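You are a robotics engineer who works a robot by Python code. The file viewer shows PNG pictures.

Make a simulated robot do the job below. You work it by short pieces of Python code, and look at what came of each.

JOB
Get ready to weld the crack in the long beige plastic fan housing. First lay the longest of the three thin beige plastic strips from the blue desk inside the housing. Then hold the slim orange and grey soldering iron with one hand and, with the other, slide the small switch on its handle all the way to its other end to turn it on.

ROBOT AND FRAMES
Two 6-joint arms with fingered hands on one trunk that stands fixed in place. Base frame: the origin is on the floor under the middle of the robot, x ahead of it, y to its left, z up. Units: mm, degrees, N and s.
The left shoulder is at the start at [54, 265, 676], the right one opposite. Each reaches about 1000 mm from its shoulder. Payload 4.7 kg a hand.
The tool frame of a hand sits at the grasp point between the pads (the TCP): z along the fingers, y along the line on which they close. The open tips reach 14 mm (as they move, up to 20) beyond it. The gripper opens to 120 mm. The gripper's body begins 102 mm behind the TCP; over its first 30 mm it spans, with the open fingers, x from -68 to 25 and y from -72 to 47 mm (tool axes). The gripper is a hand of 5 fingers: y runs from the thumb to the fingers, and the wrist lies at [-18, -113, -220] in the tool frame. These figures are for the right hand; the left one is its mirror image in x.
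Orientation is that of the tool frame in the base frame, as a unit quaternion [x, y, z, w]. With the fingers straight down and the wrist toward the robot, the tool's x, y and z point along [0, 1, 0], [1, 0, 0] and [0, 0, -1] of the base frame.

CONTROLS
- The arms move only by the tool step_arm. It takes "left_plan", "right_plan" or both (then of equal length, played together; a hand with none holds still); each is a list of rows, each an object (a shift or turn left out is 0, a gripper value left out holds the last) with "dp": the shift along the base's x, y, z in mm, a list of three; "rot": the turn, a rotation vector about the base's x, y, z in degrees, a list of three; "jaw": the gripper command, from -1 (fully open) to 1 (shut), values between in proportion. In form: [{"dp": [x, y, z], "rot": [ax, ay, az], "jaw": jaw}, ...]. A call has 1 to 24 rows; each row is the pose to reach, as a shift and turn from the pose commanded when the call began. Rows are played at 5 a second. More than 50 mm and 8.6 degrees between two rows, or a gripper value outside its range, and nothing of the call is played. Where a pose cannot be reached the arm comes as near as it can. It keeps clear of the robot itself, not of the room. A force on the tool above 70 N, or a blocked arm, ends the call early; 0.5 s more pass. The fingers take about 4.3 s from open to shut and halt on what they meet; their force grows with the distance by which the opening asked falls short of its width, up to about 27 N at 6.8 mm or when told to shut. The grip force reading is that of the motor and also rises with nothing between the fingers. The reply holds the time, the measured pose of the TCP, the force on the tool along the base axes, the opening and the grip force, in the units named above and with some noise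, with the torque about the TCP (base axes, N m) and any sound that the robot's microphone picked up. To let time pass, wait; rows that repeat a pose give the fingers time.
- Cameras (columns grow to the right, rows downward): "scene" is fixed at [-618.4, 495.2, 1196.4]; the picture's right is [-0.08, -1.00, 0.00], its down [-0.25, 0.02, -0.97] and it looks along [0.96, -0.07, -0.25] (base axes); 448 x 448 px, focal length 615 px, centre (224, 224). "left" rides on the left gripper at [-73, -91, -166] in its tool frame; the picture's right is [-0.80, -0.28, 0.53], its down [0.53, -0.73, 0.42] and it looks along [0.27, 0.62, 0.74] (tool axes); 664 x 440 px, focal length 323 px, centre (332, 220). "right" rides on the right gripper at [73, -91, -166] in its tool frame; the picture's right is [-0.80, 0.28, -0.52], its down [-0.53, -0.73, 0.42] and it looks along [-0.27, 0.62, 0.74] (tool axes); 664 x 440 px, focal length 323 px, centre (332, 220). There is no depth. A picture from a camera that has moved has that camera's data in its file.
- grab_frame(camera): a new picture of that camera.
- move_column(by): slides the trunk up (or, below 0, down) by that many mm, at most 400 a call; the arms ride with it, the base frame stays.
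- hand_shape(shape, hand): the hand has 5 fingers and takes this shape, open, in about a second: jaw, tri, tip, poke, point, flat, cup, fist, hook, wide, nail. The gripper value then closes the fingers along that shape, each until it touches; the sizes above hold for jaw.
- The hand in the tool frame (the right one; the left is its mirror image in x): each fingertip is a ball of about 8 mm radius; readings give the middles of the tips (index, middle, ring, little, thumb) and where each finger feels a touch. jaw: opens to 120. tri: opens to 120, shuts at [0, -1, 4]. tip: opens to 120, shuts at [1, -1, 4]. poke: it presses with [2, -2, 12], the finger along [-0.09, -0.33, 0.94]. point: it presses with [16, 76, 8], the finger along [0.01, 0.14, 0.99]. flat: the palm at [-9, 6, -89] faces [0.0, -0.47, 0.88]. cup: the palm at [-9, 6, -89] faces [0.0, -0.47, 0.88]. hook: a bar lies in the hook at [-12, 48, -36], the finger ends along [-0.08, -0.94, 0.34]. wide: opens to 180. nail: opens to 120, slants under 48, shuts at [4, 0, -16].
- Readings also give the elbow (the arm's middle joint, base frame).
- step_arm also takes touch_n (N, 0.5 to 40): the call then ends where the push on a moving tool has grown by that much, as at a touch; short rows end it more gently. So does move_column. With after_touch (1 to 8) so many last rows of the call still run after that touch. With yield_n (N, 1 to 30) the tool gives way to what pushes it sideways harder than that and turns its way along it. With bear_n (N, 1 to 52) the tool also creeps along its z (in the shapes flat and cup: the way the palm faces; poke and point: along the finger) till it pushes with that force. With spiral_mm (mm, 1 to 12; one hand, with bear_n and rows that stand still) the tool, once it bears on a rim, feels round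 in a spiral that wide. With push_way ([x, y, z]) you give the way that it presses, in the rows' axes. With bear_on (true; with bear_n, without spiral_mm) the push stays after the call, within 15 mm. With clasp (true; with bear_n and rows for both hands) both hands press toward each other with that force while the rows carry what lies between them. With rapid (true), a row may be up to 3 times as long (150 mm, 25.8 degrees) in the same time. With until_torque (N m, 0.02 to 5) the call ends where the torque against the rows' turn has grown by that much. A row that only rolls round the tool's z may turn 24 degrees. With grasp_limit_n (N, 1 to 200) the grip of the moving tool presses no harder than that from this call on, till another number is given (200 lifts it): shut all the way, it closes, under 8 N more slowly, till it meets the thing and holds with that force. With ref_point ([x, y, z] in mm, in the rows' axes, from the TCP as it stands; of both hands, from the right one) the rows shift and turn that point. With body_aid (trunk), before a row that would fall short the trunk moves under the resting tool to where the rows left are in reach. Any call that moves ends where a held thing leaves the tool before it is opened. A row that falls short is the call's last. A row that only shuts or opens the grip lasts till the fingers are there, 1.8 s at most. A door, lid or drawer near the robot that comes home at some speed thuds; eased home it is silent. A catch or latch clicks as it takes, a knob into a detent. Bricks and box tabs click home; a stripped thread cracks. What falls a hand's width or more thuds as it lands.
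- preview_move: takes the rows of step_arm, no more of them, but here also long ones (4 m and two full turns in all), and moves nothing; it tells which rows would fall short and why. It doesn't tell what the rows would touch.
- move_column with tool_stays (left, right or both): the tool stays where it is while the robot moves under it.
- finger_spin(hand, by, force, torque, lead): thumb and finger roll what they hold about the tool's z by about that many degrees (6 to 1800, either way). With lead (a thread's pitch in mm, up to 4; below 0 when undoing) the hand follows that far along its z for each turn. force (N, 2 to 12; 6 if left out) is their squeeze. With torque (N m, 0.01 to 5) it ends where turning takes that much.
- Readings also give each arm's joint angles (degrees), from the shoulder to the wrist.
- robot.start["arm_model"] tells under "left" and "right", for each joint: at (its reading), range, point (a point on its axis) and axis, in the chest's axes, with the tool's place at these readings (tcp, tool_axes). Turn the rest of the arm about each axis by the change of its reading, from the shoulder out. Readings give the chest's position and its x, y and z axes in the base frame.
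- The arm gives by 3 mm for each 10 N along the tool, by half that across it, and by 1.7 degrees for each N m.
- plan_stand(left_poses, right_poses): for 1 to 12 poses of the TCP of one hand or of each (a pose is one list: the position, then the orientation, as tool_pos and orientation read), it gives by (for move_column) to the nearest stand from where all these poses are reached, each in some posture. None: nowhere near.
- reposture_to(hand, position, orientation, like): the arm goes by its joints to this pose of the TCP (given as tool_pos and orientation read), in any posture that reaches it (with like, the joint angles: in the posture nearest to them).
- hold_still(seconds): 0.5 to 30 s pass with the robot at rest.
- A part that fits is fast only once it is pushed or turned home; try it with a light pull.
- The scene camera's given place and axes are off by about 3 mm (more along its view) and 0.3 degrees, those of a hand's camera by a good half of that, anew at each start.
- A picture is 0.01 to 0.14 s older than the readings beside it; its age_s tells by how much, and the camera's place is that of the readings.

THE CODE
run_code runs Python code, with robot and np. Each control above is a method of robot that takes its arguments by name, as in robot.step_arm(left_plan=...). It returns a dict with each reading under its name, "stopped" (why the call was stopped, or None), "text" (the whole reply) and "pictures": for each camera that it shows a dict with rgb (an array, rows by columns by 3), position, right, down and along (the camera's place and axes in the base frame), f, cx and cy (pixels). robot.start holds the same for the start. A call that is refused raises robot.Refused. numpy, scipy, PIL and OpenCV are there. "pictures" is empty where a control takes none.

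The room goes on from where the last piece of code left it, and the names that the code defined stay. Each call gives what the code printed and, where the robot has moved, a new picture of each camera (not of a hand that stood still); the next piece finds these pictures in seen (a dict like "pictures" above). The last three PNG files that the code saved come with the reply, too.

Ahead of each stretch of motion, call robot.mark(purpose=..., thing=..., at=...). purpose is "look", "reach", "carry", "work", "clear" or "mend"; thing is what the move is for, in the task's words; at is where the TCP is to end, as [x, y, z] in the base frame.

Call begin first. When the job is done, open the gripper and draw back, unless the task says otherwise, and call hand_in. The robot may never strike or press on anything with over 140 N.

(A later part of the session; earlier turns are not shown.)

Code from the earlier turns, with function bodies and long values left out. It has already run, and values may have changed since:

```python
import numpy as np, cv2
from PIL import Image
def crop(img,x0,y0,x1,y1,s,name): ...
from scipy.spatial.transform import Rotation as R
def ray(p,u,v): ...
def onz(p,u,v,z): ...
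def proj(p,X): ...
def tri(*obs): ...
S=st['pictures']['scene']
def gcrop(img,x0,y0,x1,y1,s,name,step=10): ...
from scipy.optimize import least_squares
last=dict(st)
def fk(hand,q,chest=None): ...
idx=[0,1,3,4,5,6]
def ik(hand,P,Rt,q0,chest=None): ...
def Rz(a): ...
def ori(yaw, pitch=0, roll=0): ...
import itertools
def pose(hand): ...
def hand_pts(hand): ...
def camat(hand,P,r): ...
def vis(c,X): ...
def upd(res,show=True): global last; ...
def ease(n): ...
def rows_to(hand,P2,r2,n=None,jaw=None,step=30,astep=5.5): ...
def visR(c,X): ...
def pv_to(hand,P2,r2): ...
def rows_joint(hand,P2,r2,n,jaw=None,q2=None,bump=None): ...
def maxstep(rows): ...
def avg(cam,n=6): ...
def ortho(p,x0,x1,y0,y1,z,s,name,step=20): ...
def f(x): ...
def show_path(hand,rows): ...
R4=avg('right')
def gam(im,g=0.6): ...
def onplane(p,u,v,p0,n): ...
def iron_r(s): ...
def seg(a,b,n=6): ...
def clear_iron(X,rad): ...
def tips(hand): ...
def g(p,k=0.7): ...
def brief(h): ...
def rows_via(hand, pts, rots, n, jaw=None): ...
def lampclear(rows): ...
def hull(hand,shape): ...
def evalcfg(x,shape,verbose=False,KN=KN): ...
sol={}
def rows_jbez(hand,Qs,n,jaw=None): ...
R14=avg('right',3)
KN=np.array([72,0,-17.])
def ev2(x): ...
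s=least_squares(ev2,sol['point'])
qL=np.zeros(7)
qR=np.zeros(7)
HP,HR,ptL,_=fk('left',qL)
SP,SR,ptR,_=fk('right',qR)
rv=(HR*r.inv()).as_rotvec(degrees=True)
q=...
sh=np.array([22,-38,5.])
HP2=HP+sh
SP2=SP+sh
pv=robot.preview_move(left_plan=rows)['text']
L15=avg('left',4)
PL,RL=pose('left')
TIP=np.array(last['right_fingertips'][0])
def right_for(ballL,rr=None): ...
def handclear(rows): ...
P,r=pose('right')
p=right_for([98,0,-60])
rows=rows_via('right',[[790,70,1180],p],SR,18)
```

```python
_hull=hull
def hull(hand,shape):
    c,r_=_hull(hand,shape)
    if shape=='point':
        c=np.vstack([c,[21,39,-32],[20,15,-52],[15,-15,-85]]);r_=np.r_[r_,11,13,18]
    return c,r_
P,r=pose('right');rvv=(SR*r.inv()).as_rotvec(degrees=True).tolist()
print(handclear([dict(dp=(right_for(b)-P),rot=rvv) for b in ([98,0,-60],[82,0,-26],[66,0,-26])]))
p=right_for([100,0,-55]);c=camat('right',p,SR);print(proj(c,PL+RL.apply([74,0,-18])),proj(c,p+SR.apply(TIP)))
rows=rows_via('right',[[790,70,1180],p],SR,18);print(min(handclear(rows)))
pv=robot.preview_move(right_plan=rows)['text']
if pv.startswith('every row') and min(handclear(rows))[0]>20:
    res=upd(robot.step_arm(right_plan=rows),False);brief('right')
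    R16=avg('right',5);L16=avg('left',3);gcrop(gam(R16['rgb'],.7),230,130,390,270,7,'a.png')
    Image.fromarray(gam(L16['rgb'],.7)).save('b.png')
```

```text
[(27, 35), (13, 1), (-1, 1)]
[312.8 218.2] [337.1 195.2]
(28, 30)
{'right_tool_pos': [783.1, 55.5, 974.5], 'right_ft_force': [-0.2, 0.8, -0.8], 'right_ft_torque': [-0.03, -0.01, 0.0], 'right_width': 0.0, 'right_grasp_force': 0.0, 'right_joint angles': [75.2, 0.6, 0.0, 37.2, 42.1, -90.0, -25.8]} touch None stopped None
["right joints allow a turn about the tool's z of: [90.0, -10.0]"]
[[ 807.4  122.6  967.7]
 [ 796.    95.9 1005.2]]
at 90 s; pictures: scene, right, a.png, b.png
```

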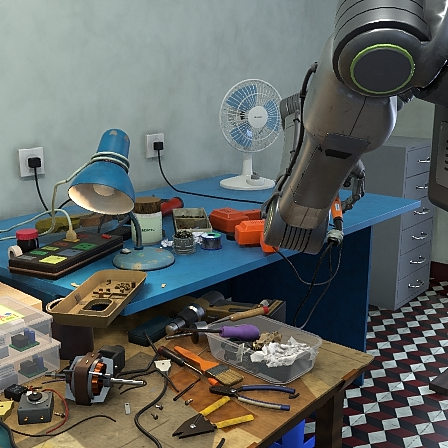

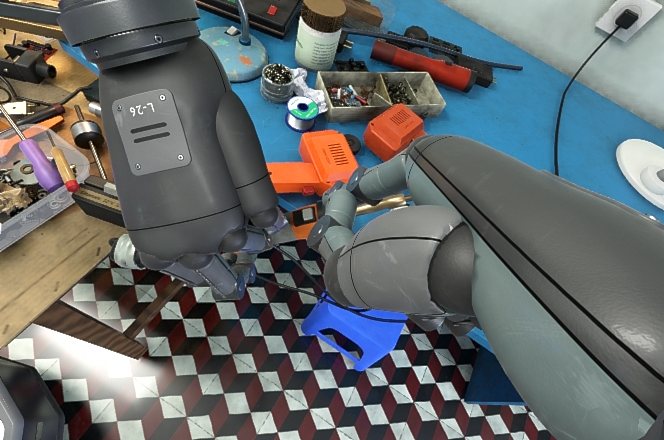

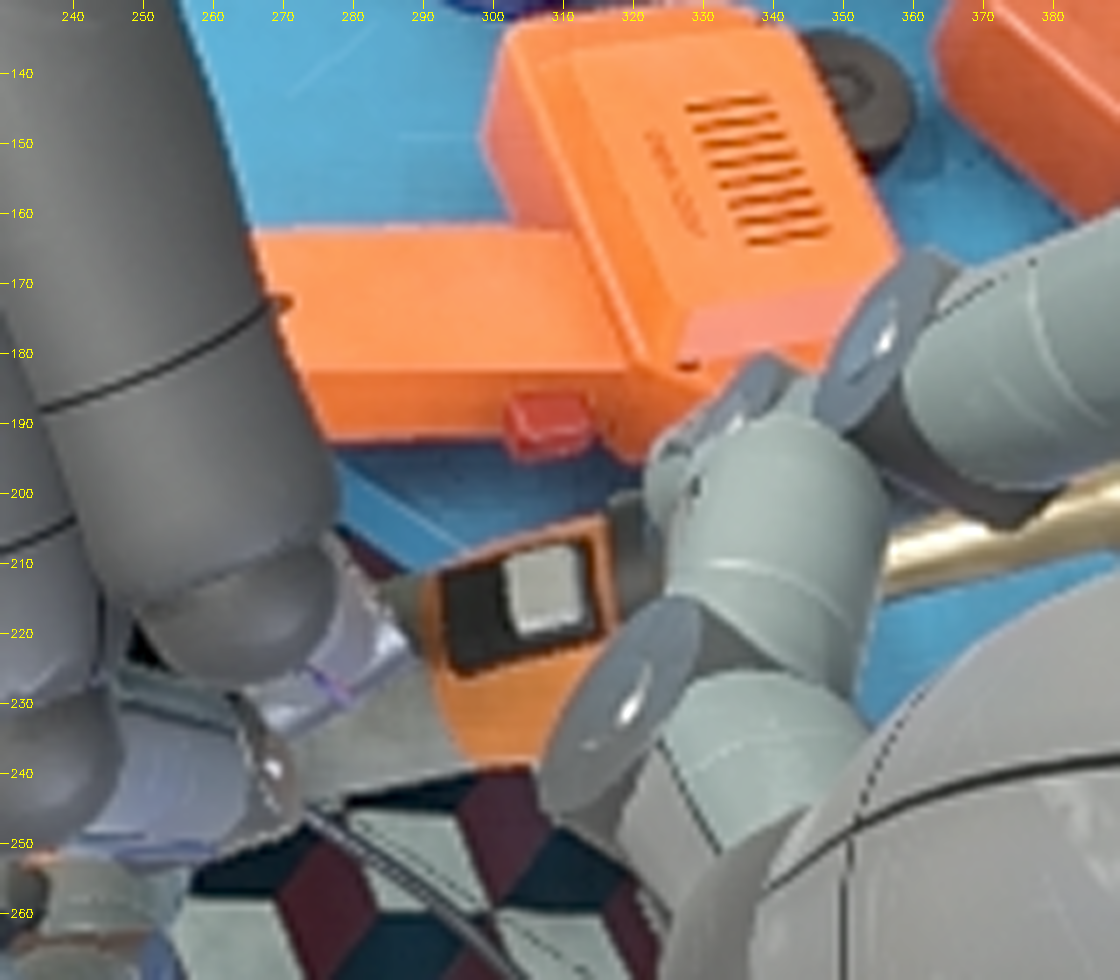

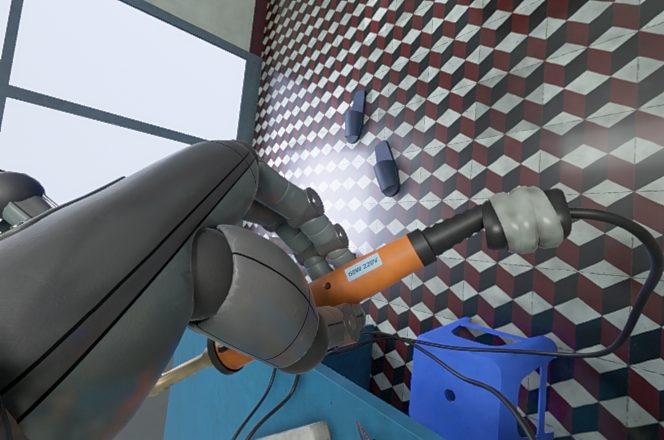

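```python
brief('left');print(last['left_fingertips'],last['right_fingertips'])
PL,RL=pose('left');toL=lambda X:RL.inv().apply(np.array(X)-PL)
print('ball',toL(tips('right')[0]),proj(R16,tips('right')[0]),'thumb',toL(tips('right')[4]),proj(R16,tips('right')[4]),'cam',toL(R16['position']))
for z in(-16,-19,-22,-25):
    print(z,[toL(onplane(R16,*uv,PL+RL.apply([0,0,z]),RL.apply([0,0,1]))) for uv in [(307,213.5),(301.7,208.5),(311,207),(312.5,218.3),(303.3,220)]])
print([proj(R16,x) for x in tips('left')])
gcrop(gam(L16['rgb'],.6),130,160,600,420,3,'a.png',20);gcrop(gam(L15['rgb'],.6),130,160,600,420,3,'b.png',20)
gcrop(gam(R16['rgb'],.7),90,150,430,320,4,'c.png',10)
```

```text
{'left_tool_pos': [738.1, 139.7, 880.5], 'left_ft_force': [0.3, 0.2, -1.1], 'left_ft_torque': [0.0, -0.1, 0.02], 'left_width': 16.8, 'left_grasp_force': 27.2, 'left_joint angles': [43.1, 9.6, 0.0, 86.2, 42.4, -99.2, -76.4]} touch [[-10.3, 11.7, 2.4], [8.0, 10.3, 1.7], None, None, [-0.1, -11.9, 1.0]] stopped None
["right joints allow a turn about the tool's z of: [90.0, -10.0]"]
[[728.8 123.4 871.8]
 [740.6 155.8 879. ]]
[[-10.3, 17.6, 3.4], [7.9, 16.2, 3.2], [29.8, -5.4, -77.9], [44.0, -6.9, -83.9], [0.3, -16.0, 3.4]] [[15.5, 69.9, 2.8], [-11.7, -8.9, -67.6], [-30.8, -11.7, -73.7], [-44.0, -11.2, -78.1], [20.8, 36.9, -30.8]]
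ball [ 98.4   4.5 -54.9] [334.8 198.4] thumb [104.5  28.1 -95.6] [342.4 205.1] cam [ 110.6  103.3 -274.5]
-16 [array([ 70.,  -4., -16.]), array([ 66. ,  -9.6, -16. ]), array([ 74.3,  -9.3, -16. ]), array([ 74.2,   1.4, -16. ]), array([ 66. ,   1.3, -16. ])]
-19 [array([ 70.5,  -2.8, -19. ]), array([ 66.5,  -8.3, -19. ]), array([ 74.7,  -8. , -19. ]), array([ 74.6,   2.6, -19. ]), array([ 66.5,   2.5, -19. ])]
-22 [array([ 70.9,  -1.5, -22. ]), array([ 67.,  -7., -22.]), array([ 75.2,  -6.7, -22. ]), array([ 75. ,   3.8, -22. ]), array([ 67. ,   3.7, -22. ])]
-25 [array([ 71.4,  -0.3, -25. ]), array([ 67.5,  -5.7, -25. ]), array([ 75.6,  -5.4, -25. ]), array([ 75.5,   5. , -25. ]), array([ 67.6,   4.9, -25. ])]
[array([229.7, 259. ]), array([248.4, 253.9]), array([233.1, 191.9]), array([249.2, 182.2]), array([238.8, 223.1])]
at 90 s; pictures: a.png, b.png, c.png
```

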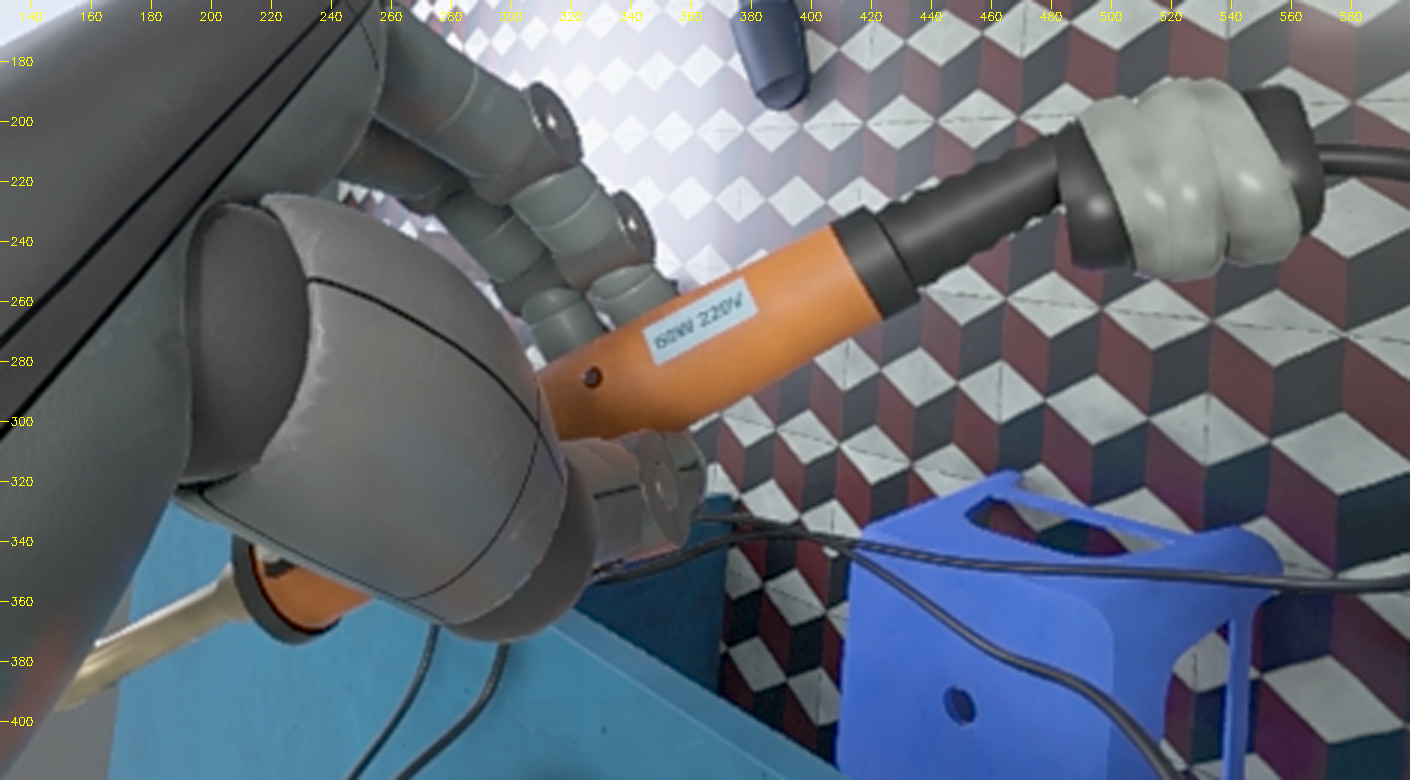

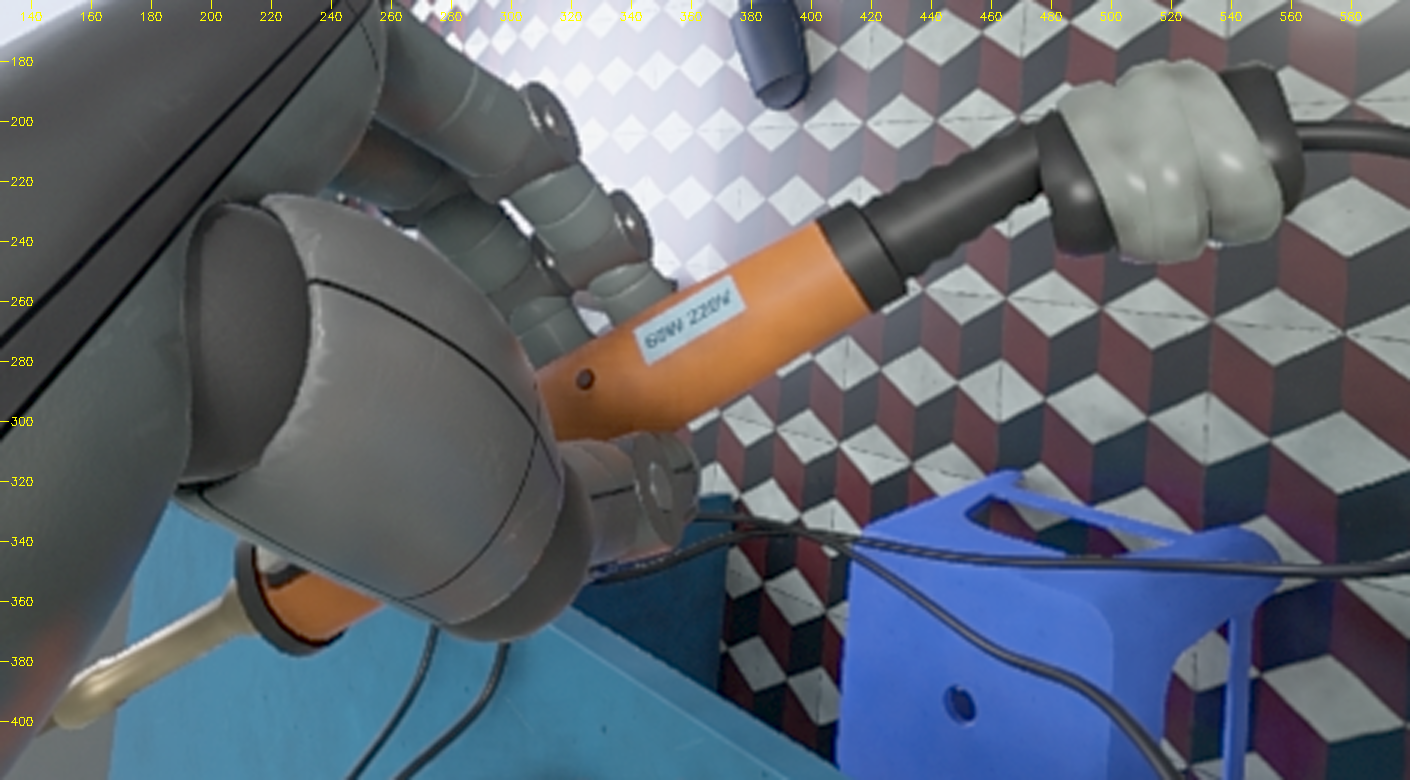

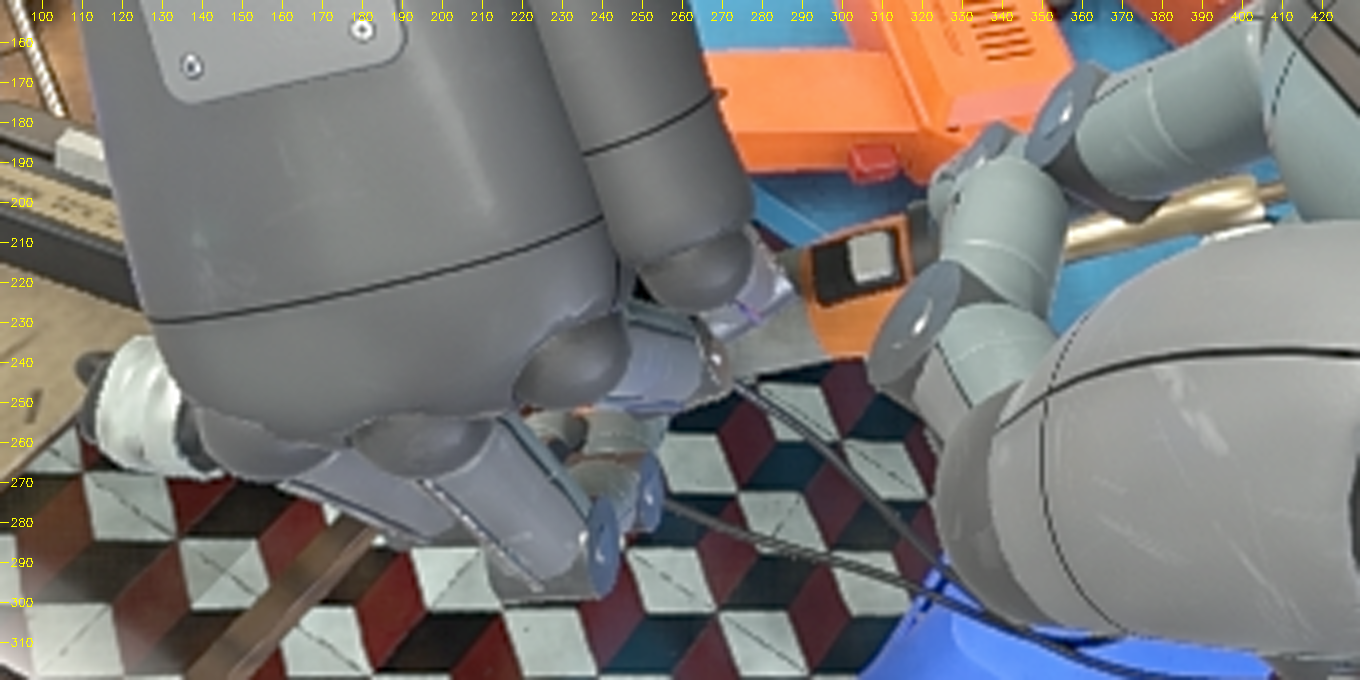

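```python
for nm,a,b in [('collar',(223,357),(321,218.5)),('sleeve',(147,392),(403,199)),('plate corner',(219.5,351.5),(313,206.5))]:
    X,e=tri((L16,*a),(R16,*b));print(nm,toL(X),e)
gcrop(gam(L16['rgb'],.5),195,320,275,385,12,'a.png',5)
TIP=np.array([15.8,71,2.6]);P,r=pose('right')
o,d=ray(R16,322,232);print('thumb ip',[r.inv().apply(o+d*k-P) for k in (160,170,180)])
for lean,yw,side in itertools.product((0,8,14),(0,12,24),(0,)):
    Q=R.from_rotvec(RL.apply([0,-lean,0]),degrees=True)*R.from_rotvec(RL.apply([0,0,-yw]),degrees=True);rr=Q*SR
    rvv=(rr*r.inv()).as_rotvec(degrees=True)
    print(lean,yw,RL.inv().apply(rr.apply(np.array([[21,38,-32],[24,18,-46]])-TIP)).ravel(),handclear([dict(dp=right_for(b,rr)-P,rot=rvv) for b in ([66,-2,-27],)]),ik('right',right_for([84,-2,-36],rr),rr,last['right_joint angles'])[0])
```

```text
collar [ 83.6  -2.6 -11.2] [4.6, 4.6]
sleeve [154.1  -1.1 -16.6] [1.5, 1.5]
plate corner [ 77.4  -7.  -22.8] [0.7, 0.7]
thumb ip [array([ 31. ,   1.8, -43.7]), array([ 28.3,   7.6, -36. ]), array([ 25.7,  13.4, -28.3])]
0 0 [  6.8  23.5 -41.4   6.5  38.2 -61.1] [(-1, 2)] [ 72.8  -0.8   0.   38.3  40.6 -88.8 -25.9]
0 12 [ 11.5  21.6 -41.4  14.3  36.  -61.1] [(4, 2)] [ 86.9  -0.5   0.    9.8  43.1 -81.8 -44.8]
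0 24 [ 15.8  18.7 -41.4  21.4  32.3 -61.1] [(8, 2)] [ 88.4  -1.5   0.    9.8  39.6 -84.8 -53.1]
8 0 [ 12.5  23.5 -40.1  14.9  38.2 -59.6] [(5, 2)] [ 85.1   0.7   0.    9.8  48.2 -82.4 -34. ]
8 12 [ 17.2  21.6 -39.4  22.6  36.  -58.5] [(9, 2)] [ 86.4   0.2   0.    9.8  45.7 -85.7 -42.9]
8 24 [ 21.4  18.7 -38.8  29.7  32.3 -57.5] [(14, 2)] [ 87.7  -0.7   0.    9.8  42.5 -88.5 -51.9]
14 0 [ 16.6  23.5 -38.5  21.1  38.2 -57.7] [(9, 2)] [ 84.8   1.2   0.    9.8  50.  -85.3 -32. ]
14 12 [ 21.2  21.6 -37.4  28.6  36.  -55.9] [(14, 2)] [ 85.9   0.7   0.    9.8  47.7 -88.5 -41.3]
14 24 [ 25.3  18.7 -36.4  35.6  32.3 -54.1] [(17, 2)] [ 87.1  -0.2   0.    9.8  44.6 -91.2 -50.8]
at 90 s; pictures: a.png
```

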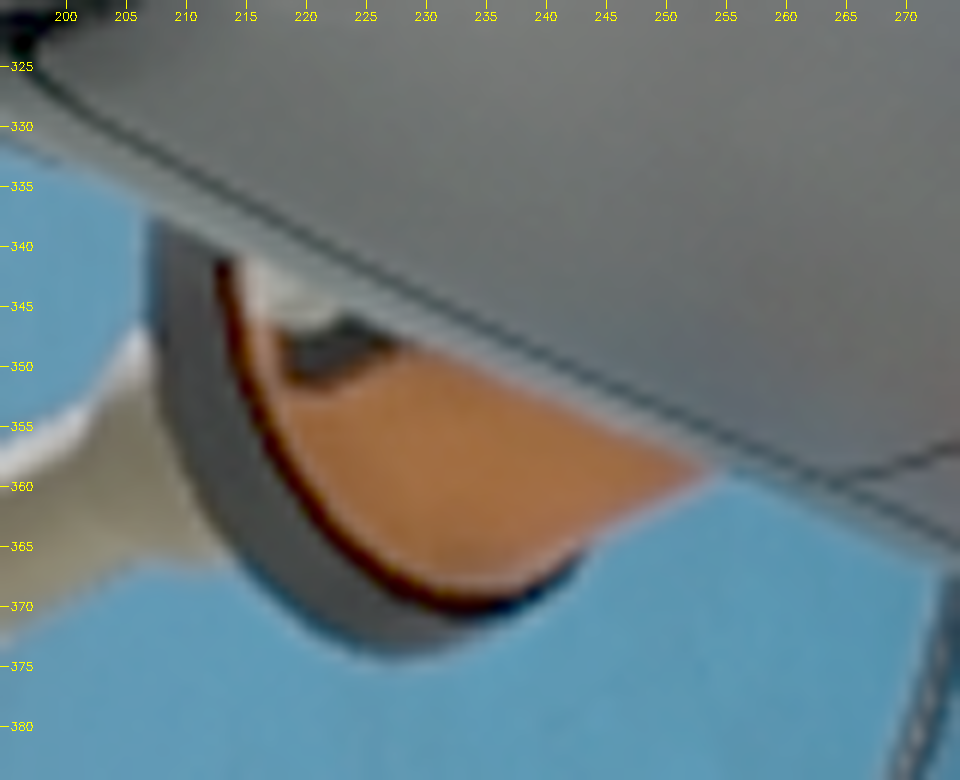

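```python
kn=PL+RL.apply([72,0,-25])
RL2=R.from_rotvec(RL.apply([0,0,9]),degrees=True)*RL;PL2=kn+[-28,-14,0]-RL2.apply([72,0,-25])
SR2=R.from_rotvec(RL2.apply([0,-9,0]),degrees=True)*SR
pR2=PL2+RL2.apply([99,1,-50])-SR2.apply(TIP)
print(ik('left',PL2,RL2,last['left_joint angles']),ik('right',pR2,SR2,last['right_joint angles']),RL2.inv().apply(SR2.apply(np.array([[21,38,-32],[24,8,-40]])-TIP)))
c=camat('right',pR2,SR2);print(proj(c,PL2+RL2.apply([72,0,-25])))
lr=rows_to('left',PL2,RL2,7);rr_=rows_to('right',pR2,SR2,7)
pv=robot.preview_move(left_plan=lr,right_plan=rr_)['text'];print(pv[:300])
if pv.startswith('every row'):
    res=upd(robot.step_arm(left_plan=lr,right_plan=rr_),False);brief('left');brief('right')
    R17=avg('right',4);L17=avg('left',2);gcrop(gam(R17['rgb'],.7),270,160,420,260,8,'a.png')
    gcrop(gam(L17['rgb'],.6),130,160,600,420,3,'b.png',20)
    gcrop(gam(L17['rgb'],.5),195,320,275,385,12,'c.png',5)
```

```text
(array([  42.5,    8.5,    0. ,   88.8,   42.8, -106. ,  -81.9]), 2.778441772037356e-13) (array([ 75.5,   2.2,   0. ,  32.6,  47.9, -94.6, -25.6]), 2.4715787013452e-13) [[ 16.7  22.2 -39.3]
 [ 15.6  46.6 -58.6]]
[314.1 210.9]
every row is in reach
left fingertips at the last pose, as now bent (base frame): [[700.0, 124.0, 873.0], [717.0, 120.0, 880.0], [709.0, 131.0, 967.0], [720.0, 128.0, 977.0], [716.0, 154.0, 883.0]]
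right fingertips at the last pose, as now bent (base frame): [[782.0, 109.0, 963.0], [795.0, 23.0, 102
{'left_tool_pos': [712.2, 137.6, 882.0], 'left_ft_force': [0.3, 0.2, -0.6], 'left_ft_torque': [0.0, -0.07, 0.01], 'left_width': 17.7, 'left_grasp_force': 27.3, 'left_joint angles': [42.7, 8.8, 0.0, 89.1, 43.2, -106.2, -81.9]} touch [[-10.4, 11.8, 3.6], [8.6, 9.5, 1.8], None, None, [-1.0, -12.6, 1.0]] stopped None
["left joints allow a turn about the tool's z of: [20.0, -90.0]", "right joints allow a turn about the tool's z of: [90.0, 0.0]"]
[[700.6 123.4 872.4]
 [715.5 155.8 882.1]]
{'right_tool_pos': [758.6, 41.3, 971.9], 'right_ft_force': [-0.9, 0.6, 0.3], 'right_ft_torque': [0.02, -0.02, -0.01], 'right_width': 0.0, 'right_grasp_force': 0.1, 'right_joint angles': [75.6, 2.2, 0.0, 33.0, 47.9, -94.5, -25.2]} touch None stopped None
["left joints allow a turn about the tool's z of: [20.0, -90.0]", "right joints allow a turn about the tool's z of: [90.0, 0.0]"]
[[ 780.5  109.   964. ]
 [ 775.3   81.  1001.8]]
at 92 s; pictures: scene, right, left, a.png, b.png, c.png
```

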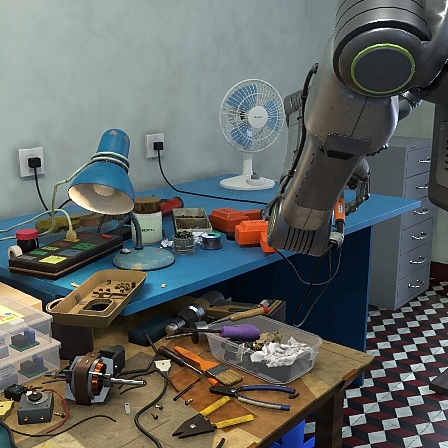

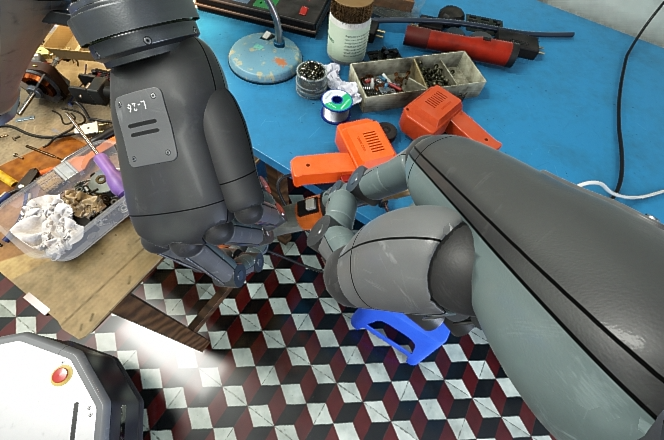

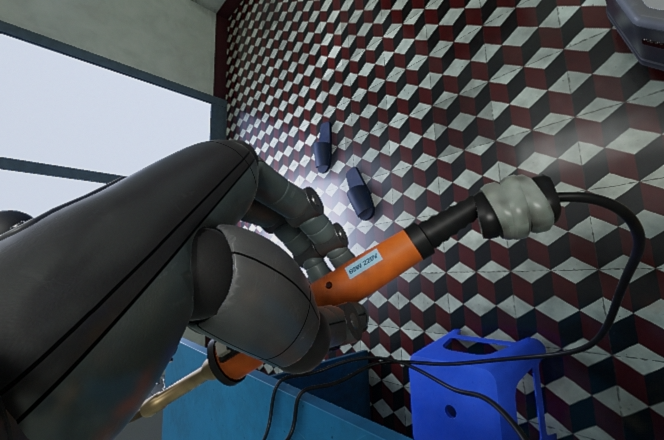

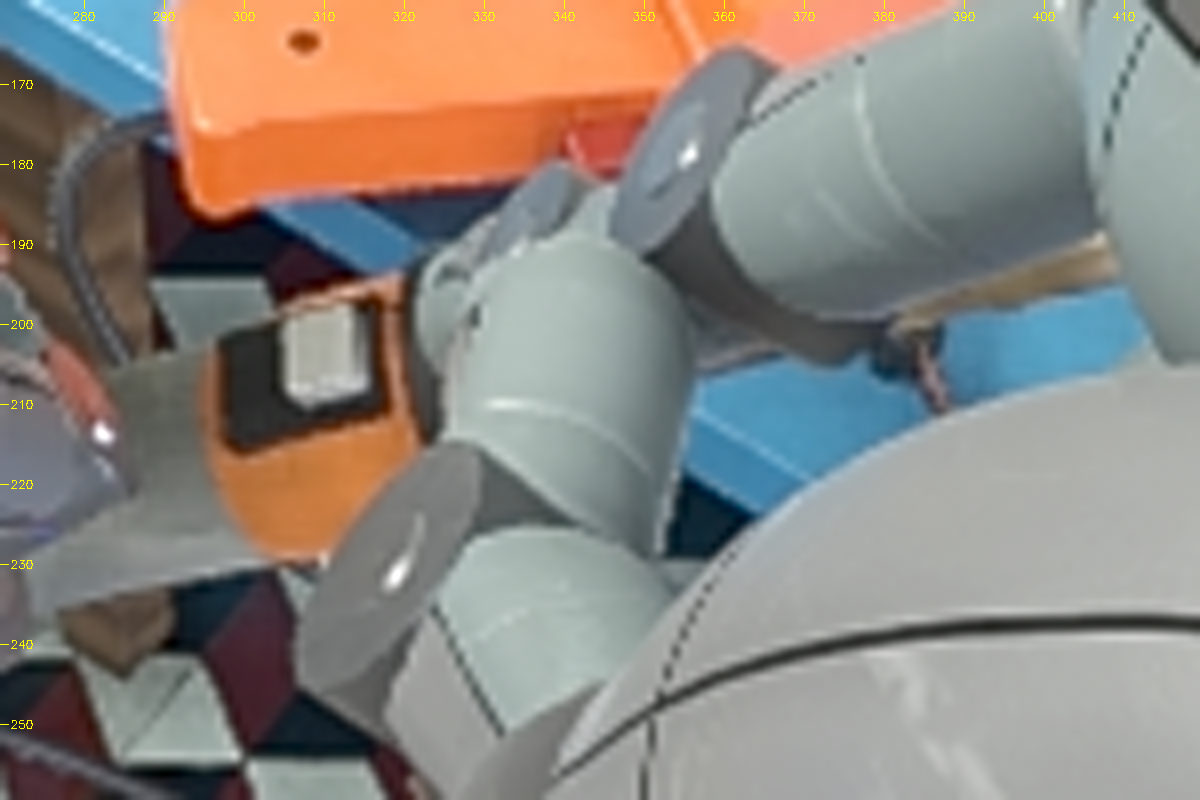

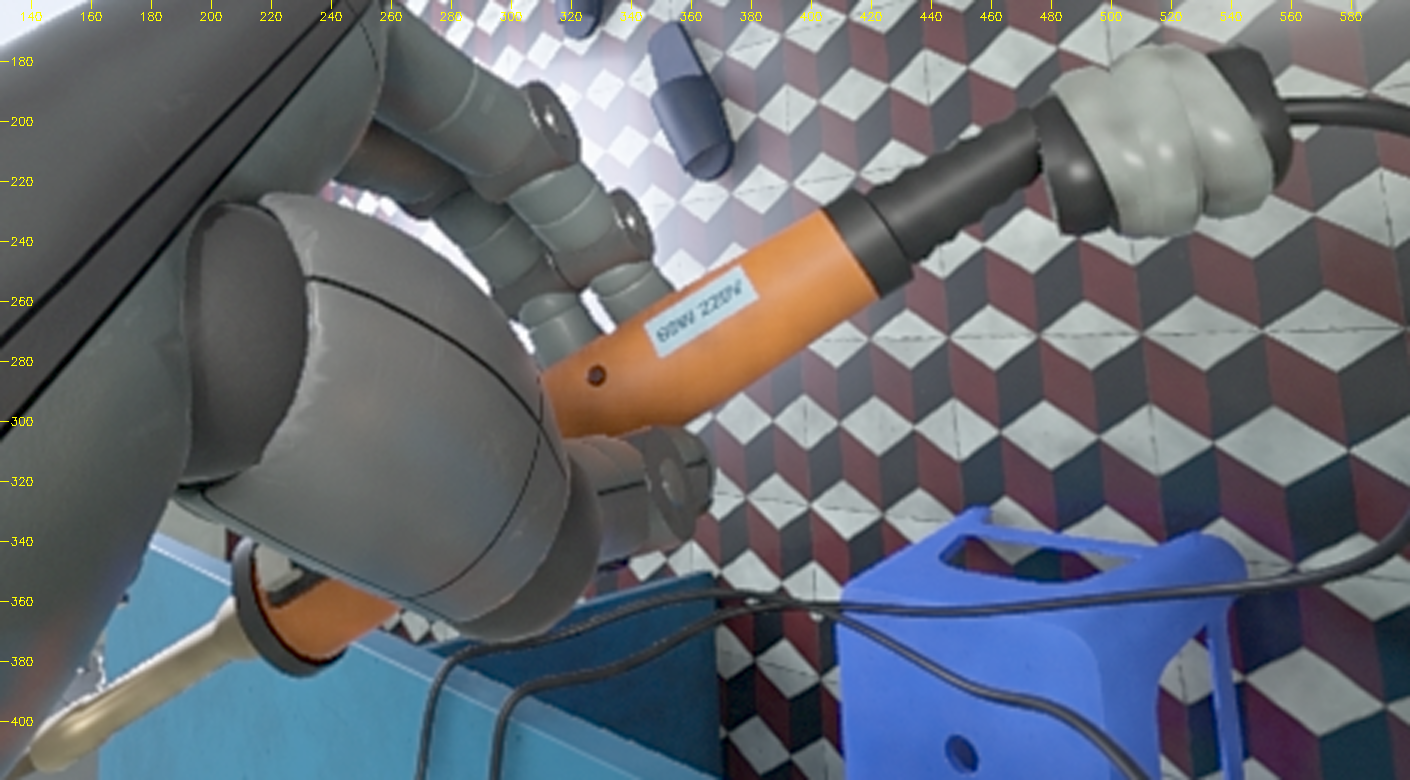

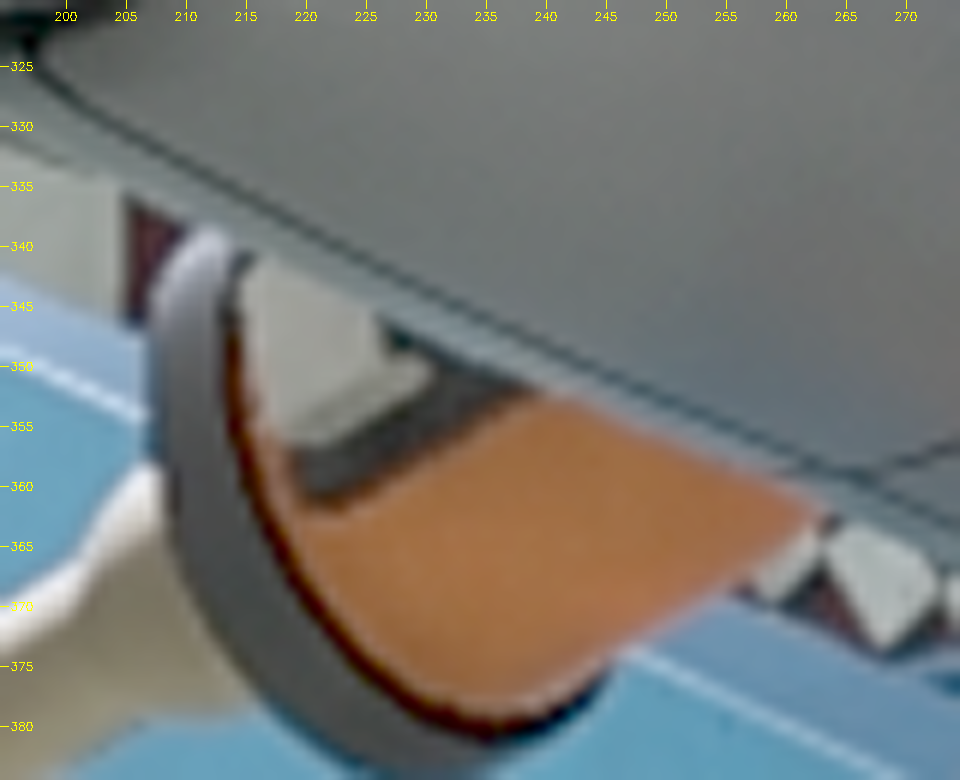

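```python
PL,RL=pose('left')
for nm,a,b in [('rear',(227,349.5),(304.6,199)),('front',(217.5,354.5),(313.3,197.5)),('plate corner',(220.5,361.5),(316.5,196.5)),('sleeve',(141,411),(408,187))]:
    X,e=tri((L17,*a),(R17,*b));print(nm,toL(X),e)
print(last['right_fingertips'][0],'ball',toL(tips('right')[0]),proj(R17,tips('right')[0]),'cam',toL(R17['position']))
for z in(-22,-25):
    print(z,[toL(onplane(R17,*uv,PL+RL.apply([0,0,z]),RL.apply([0,0,1]))) for uv in [(309.7,203.3),(304.6,199),(313.3,197.5),(314.6,207.8),(306,209.3)]])
o,d=ray(R17,331,199);print('seen ball',toL(o+d*np.linalg.norm(tips('right')[0]-o)))
```

```text
rear [ 66.6 -12.2 -28.7] [1.4, 1.4]
front [ 74.4 -12.2 -29. ] [1.1, 1.1]
plate corner [ 76.  -14.8 -25.2] [1.5, 1.5]
sleeve [151.9 -15.2 -22.7] [2.1, 2.1]
[15.5, 69.9, 2.8] ball [ 98.1   0.7 -50.8] [333.8 197.3] cam [ 160.6   96.7 -261.8]
-22 [array([ 68. ,  -9.4, -22. ]), array([ 63.2, -14. , -22. ]), array([ 71.2, -14.4, -22. ]), array([ 72.6,  -4.8, -22. ]), array([ 64.8,  -4.3, -22. ])]
-25 [array([ 69.2,  -8.1, -25. ]), array([ 64.4, -12.6, -25. ]), array([ 72.3, -13.1, -25. ]), array([ 73.7,  -3.5, -25. ]), array([ 66.,  -3., -25.])]
seen ball [ 96.    1.9 -50.9]
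at 92 s; pictures: none, as the robot has not moved
```

```python
axL=np.array([0.987,-0.097,-0.125]);axL/=np.linalg.norm(axL);dnL=np.array([0.125,0,0.987]);dnL/=np.linalg.norm(dnL)
b0=toL(tips('right')[0]);b1=np.array([80.0,-8.3,-35.])
P,r=pose('right')
robot.mark(purpose='reach',thing='switch of the soldering iron',at=(P+RL.apply(b1-b0)).tolist())
pre=b1-8*dnL
rows=[dict(dp=RL.apply((pre-b0)*t).tolist()) for t in ease(5)]+[dict(dp=RL.apply(pre-b0+dnL*k).tolist()) for k in np.arange(1.5,17,1.3)]
res=upd(robot.step_arm(right_plan=rows,touch_n=1.2),False);brief('right');brief('left')
PL,RL=pose('left');P,r=pose('right');print('ball',toL(tips('right')[0]))
if res.get('right_touch'):print([None if t is None else toL(P+r.apply(t)) for t in res['right_touch']])
R18=avg('right',3);L18=avg('left',3);gcrop(gam(R18['rgb'],.7),270,160,420,260,8,'a.png')
gcrop(gam(L18['rgb'],.5),185,315,275,395,11,'c.png',5)
```

```text
{'right_tool_pos': [755.7, 56.3, 946.3], 'right_ft_force': [-1.1, 0.0, 1.4], 'right_ft_torque': [0.06, -0.03, 0.0], 'right_width': 0.0, 'right_grasp_force': 0.1, 'right_joint angles': [75.0, 0.6, 0.0, 30.5, 47.0, -91.5, -26.7]} touch [[10.9, 75.5, 4.3], None, None, None, None] stopped stopped in row 17 (right hand): the force on the tool changed by as much as was asked; the commanded pose now lies on the row's line, as far along as the tool got
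["right joints allow a turn about the tool's z of: [90.0, 0.0]", "stopped in row 17 (right hand): the force on the tool changed by as much as was asked; the commanded pose now lies on the row's line, as far along as the tool got"]
[[780.4 128.4 940.7]
 [772.2  96.1 976.1]]
{'left_tool_pos': [712.2, 137.5, 881.5], 'left_ft_force': [0.3, -0.7, -1.9], 'left_ft_torque': [0.0, 0.0, 0.0], 'left_width': 17.5, 'left_grasp_force': 27.0, 'left_joint angles': [42.8, 8.8, 0.0, 88.9, 43.2, -106.2, -81.9]} touch [[-11.5, 11.7, 2.5], [10.9, 10.9, 2.4], None, None, [0.3, -11.0, 0.8]] stopped stopped in row 17 (right hand): the force on the tool changed by as much as was asked; the commanded pose now lies on the row's line, as far along as the tool got
["right joints allow a turn about the tool's z of: [90.0, 0.0]", "stopped in row 17 (right hand): the force on the tool changed by as much as was asked; the commanded pose now lies on the row's line, as far along as the tool got"]
[[700.  123.5 871. ]
 [717.3 154.2 880.6]]
ball [ 84.8 -14.4 -29. ]
[array([ 85. , -12.3, -22.1]), None, None, None, None]
at 97 s; pictures: scene, right, a.png, c.png
```

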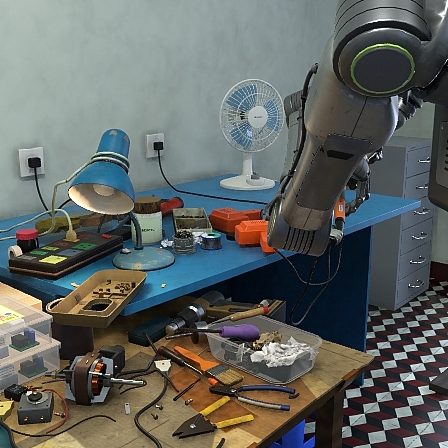

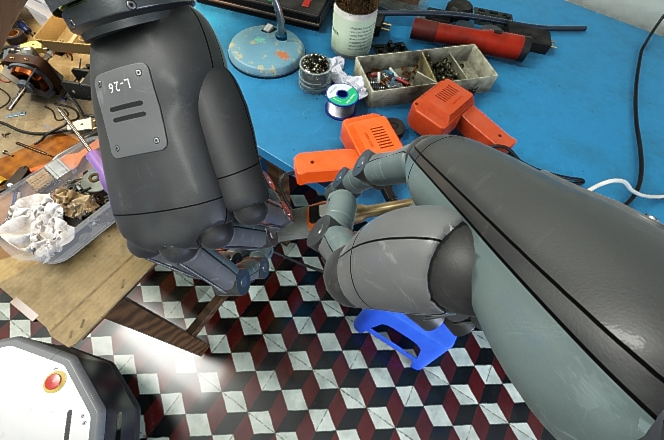

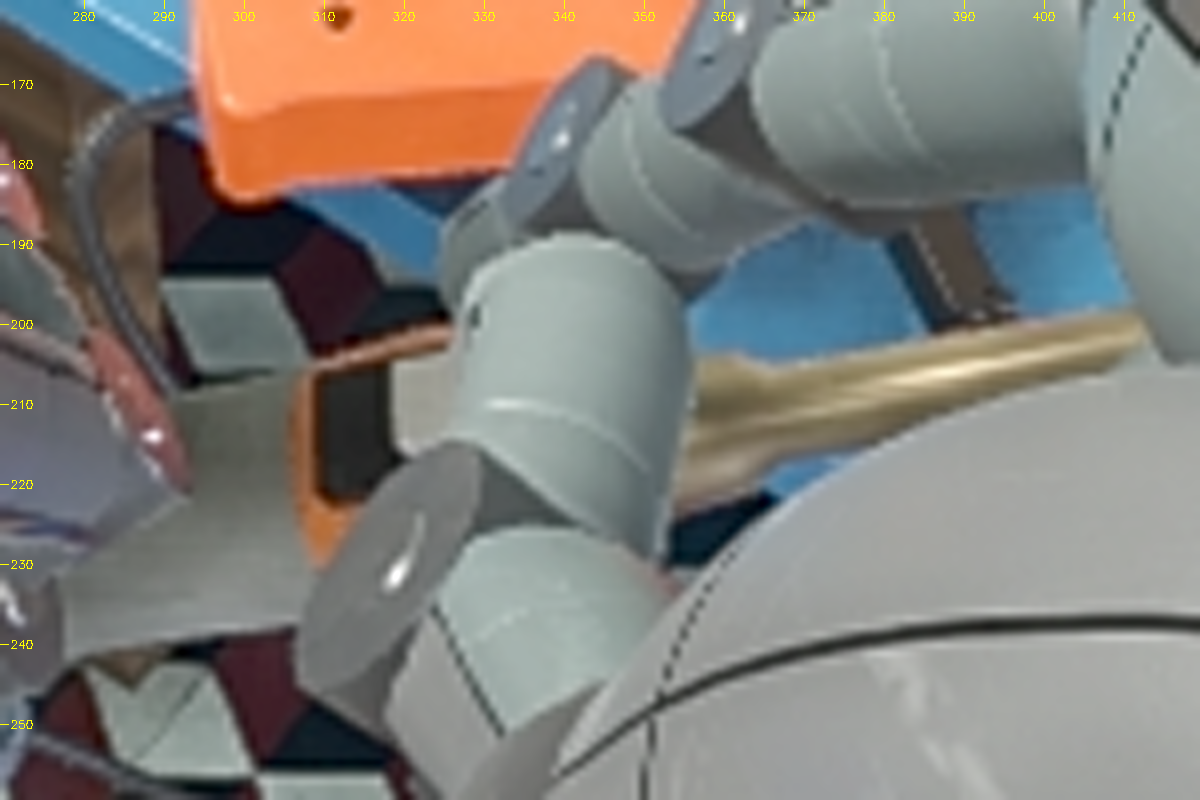

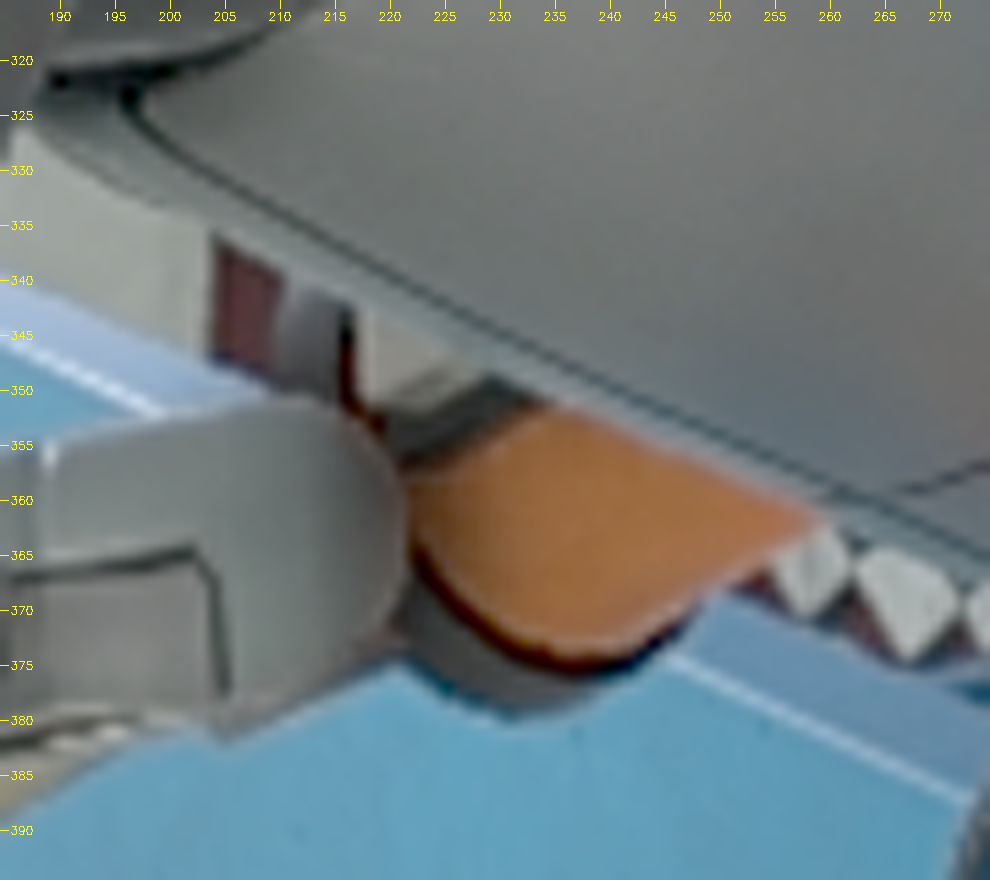

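```python
print(last['right_fingertips'],r.inv().apply(last['right_ft_force']));print('R axes in L',(RL.inv()*r).as_matrix().T*10)
print('nominal ball',toL(P+r.apply([15.5,69.9,2.8])))
for nm,a,b in [('rear',(229,345),(318.3,204.7)),('front',(220,350.3),(327.5,203)),('ball',(207.5,365),(334,193.5))]:
    X,e=tri((L18,*a),(R18,*b));print(nm,toL(X),e)
print(proj(L18,tips('right')[0]),proj(R18,tips('right')[0]))
gcrop(gam(L18['rgb'],.6),0,140,600,440,2.3,'b.png',20)
```

```text
[[16.4, 74.6, -0.4], [-11.7, -8.9, -67.6], [-30.8, -11.7, -73.7], [-44.0, -11.2, -78.1], [20.8, 36.9, -30.8]] [ 1.4 -0.8 -0.7]
R axes in L [[-6.5 -4.1 -6.4]
 [ 1.7 -9.   4. ]
 [-7.4  1.5  6.5]]
nominal ball [ 82.2  -9.3 -28.2]
rear [ 69.8  -7.1 -25.4] [0.7, 0.7]
front [ 77.2  -7.3 -25.7] [0.6, 0.6]
ball [ 83.6 -13.3 -29.4] [1.2, 1.2]
[207.8 365.7] [336.4 190.8]
at 97 s; pictures: b.png
```

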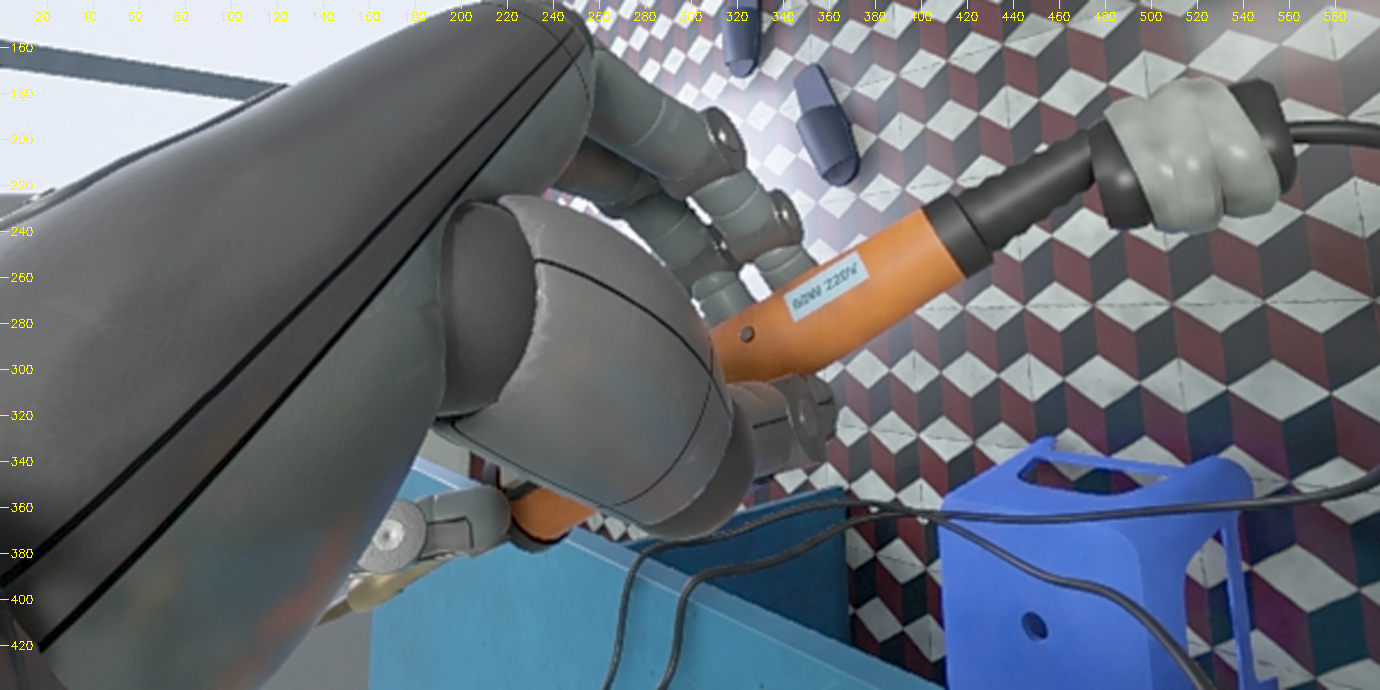

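```python
def rmove(pts,**kw):
    global res,PL,RL,R18,L18
    PL,RL=pose('left')
    res=upd(robot.step_arm(right_plan=[dict(dp=RL.apply(p).tolist()) for p in pts],**kw),False)
    PL,RL=pose('left');P,r=pose('right')
    print(res['stopped'],[l for l in res['text'].split('\n') if not l.startswith(('left','right','chest','trunk','time','stopped'))])
    print('tip',last['right_fingertips'][0],'ball',toL(tips('right')[0]),'F on right (L)',RL.inv().apply(res.get('right_mean force',res['right_ft_force'])),'T left',RL.inv().apply(last['left_ft_torque'])*100,'Ltouch',res.get('left_touch'),last['left_width'])
    if res.get('right_touch'):print('Rtouch',[None if t is None else toL(P+r.apply(t)) for t in res['right_touch']])
    R18=avg('right',3);L18=avg('left',3);gcrop(gam(R18['rgb'],.7),270,160,420,260,8,'a.png')
    gcrop(gam(L18['rgb'],.5),185,315,275,395,11,'c.png',5)
P,r=pose('right')
robot.mark(purpose='mend',thing='switch of the soldering iron',at=(P+RL.apply([-2,8,-6])).tolist())
rmove([[0,0.5,-3],[-0.5,3,-6],[-1.5,6,-7],[-2,8,-6.5]])
```

```text
None []
tip [16.9, 75.7, -0.3] ball [ 82.2  -5.5 -35. ] F on right (L) [ 0.  -0.1 -0.1] T left [-0.5  5.2 -1.1] Ltouch [[-11.1, 12.0, 3.3], [11.7, 11.5, 2.3], None, None, [0.8, -10.7, 0.2]] 17.2
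at 98 s; pictures: scene, right, a.png, c.png
```

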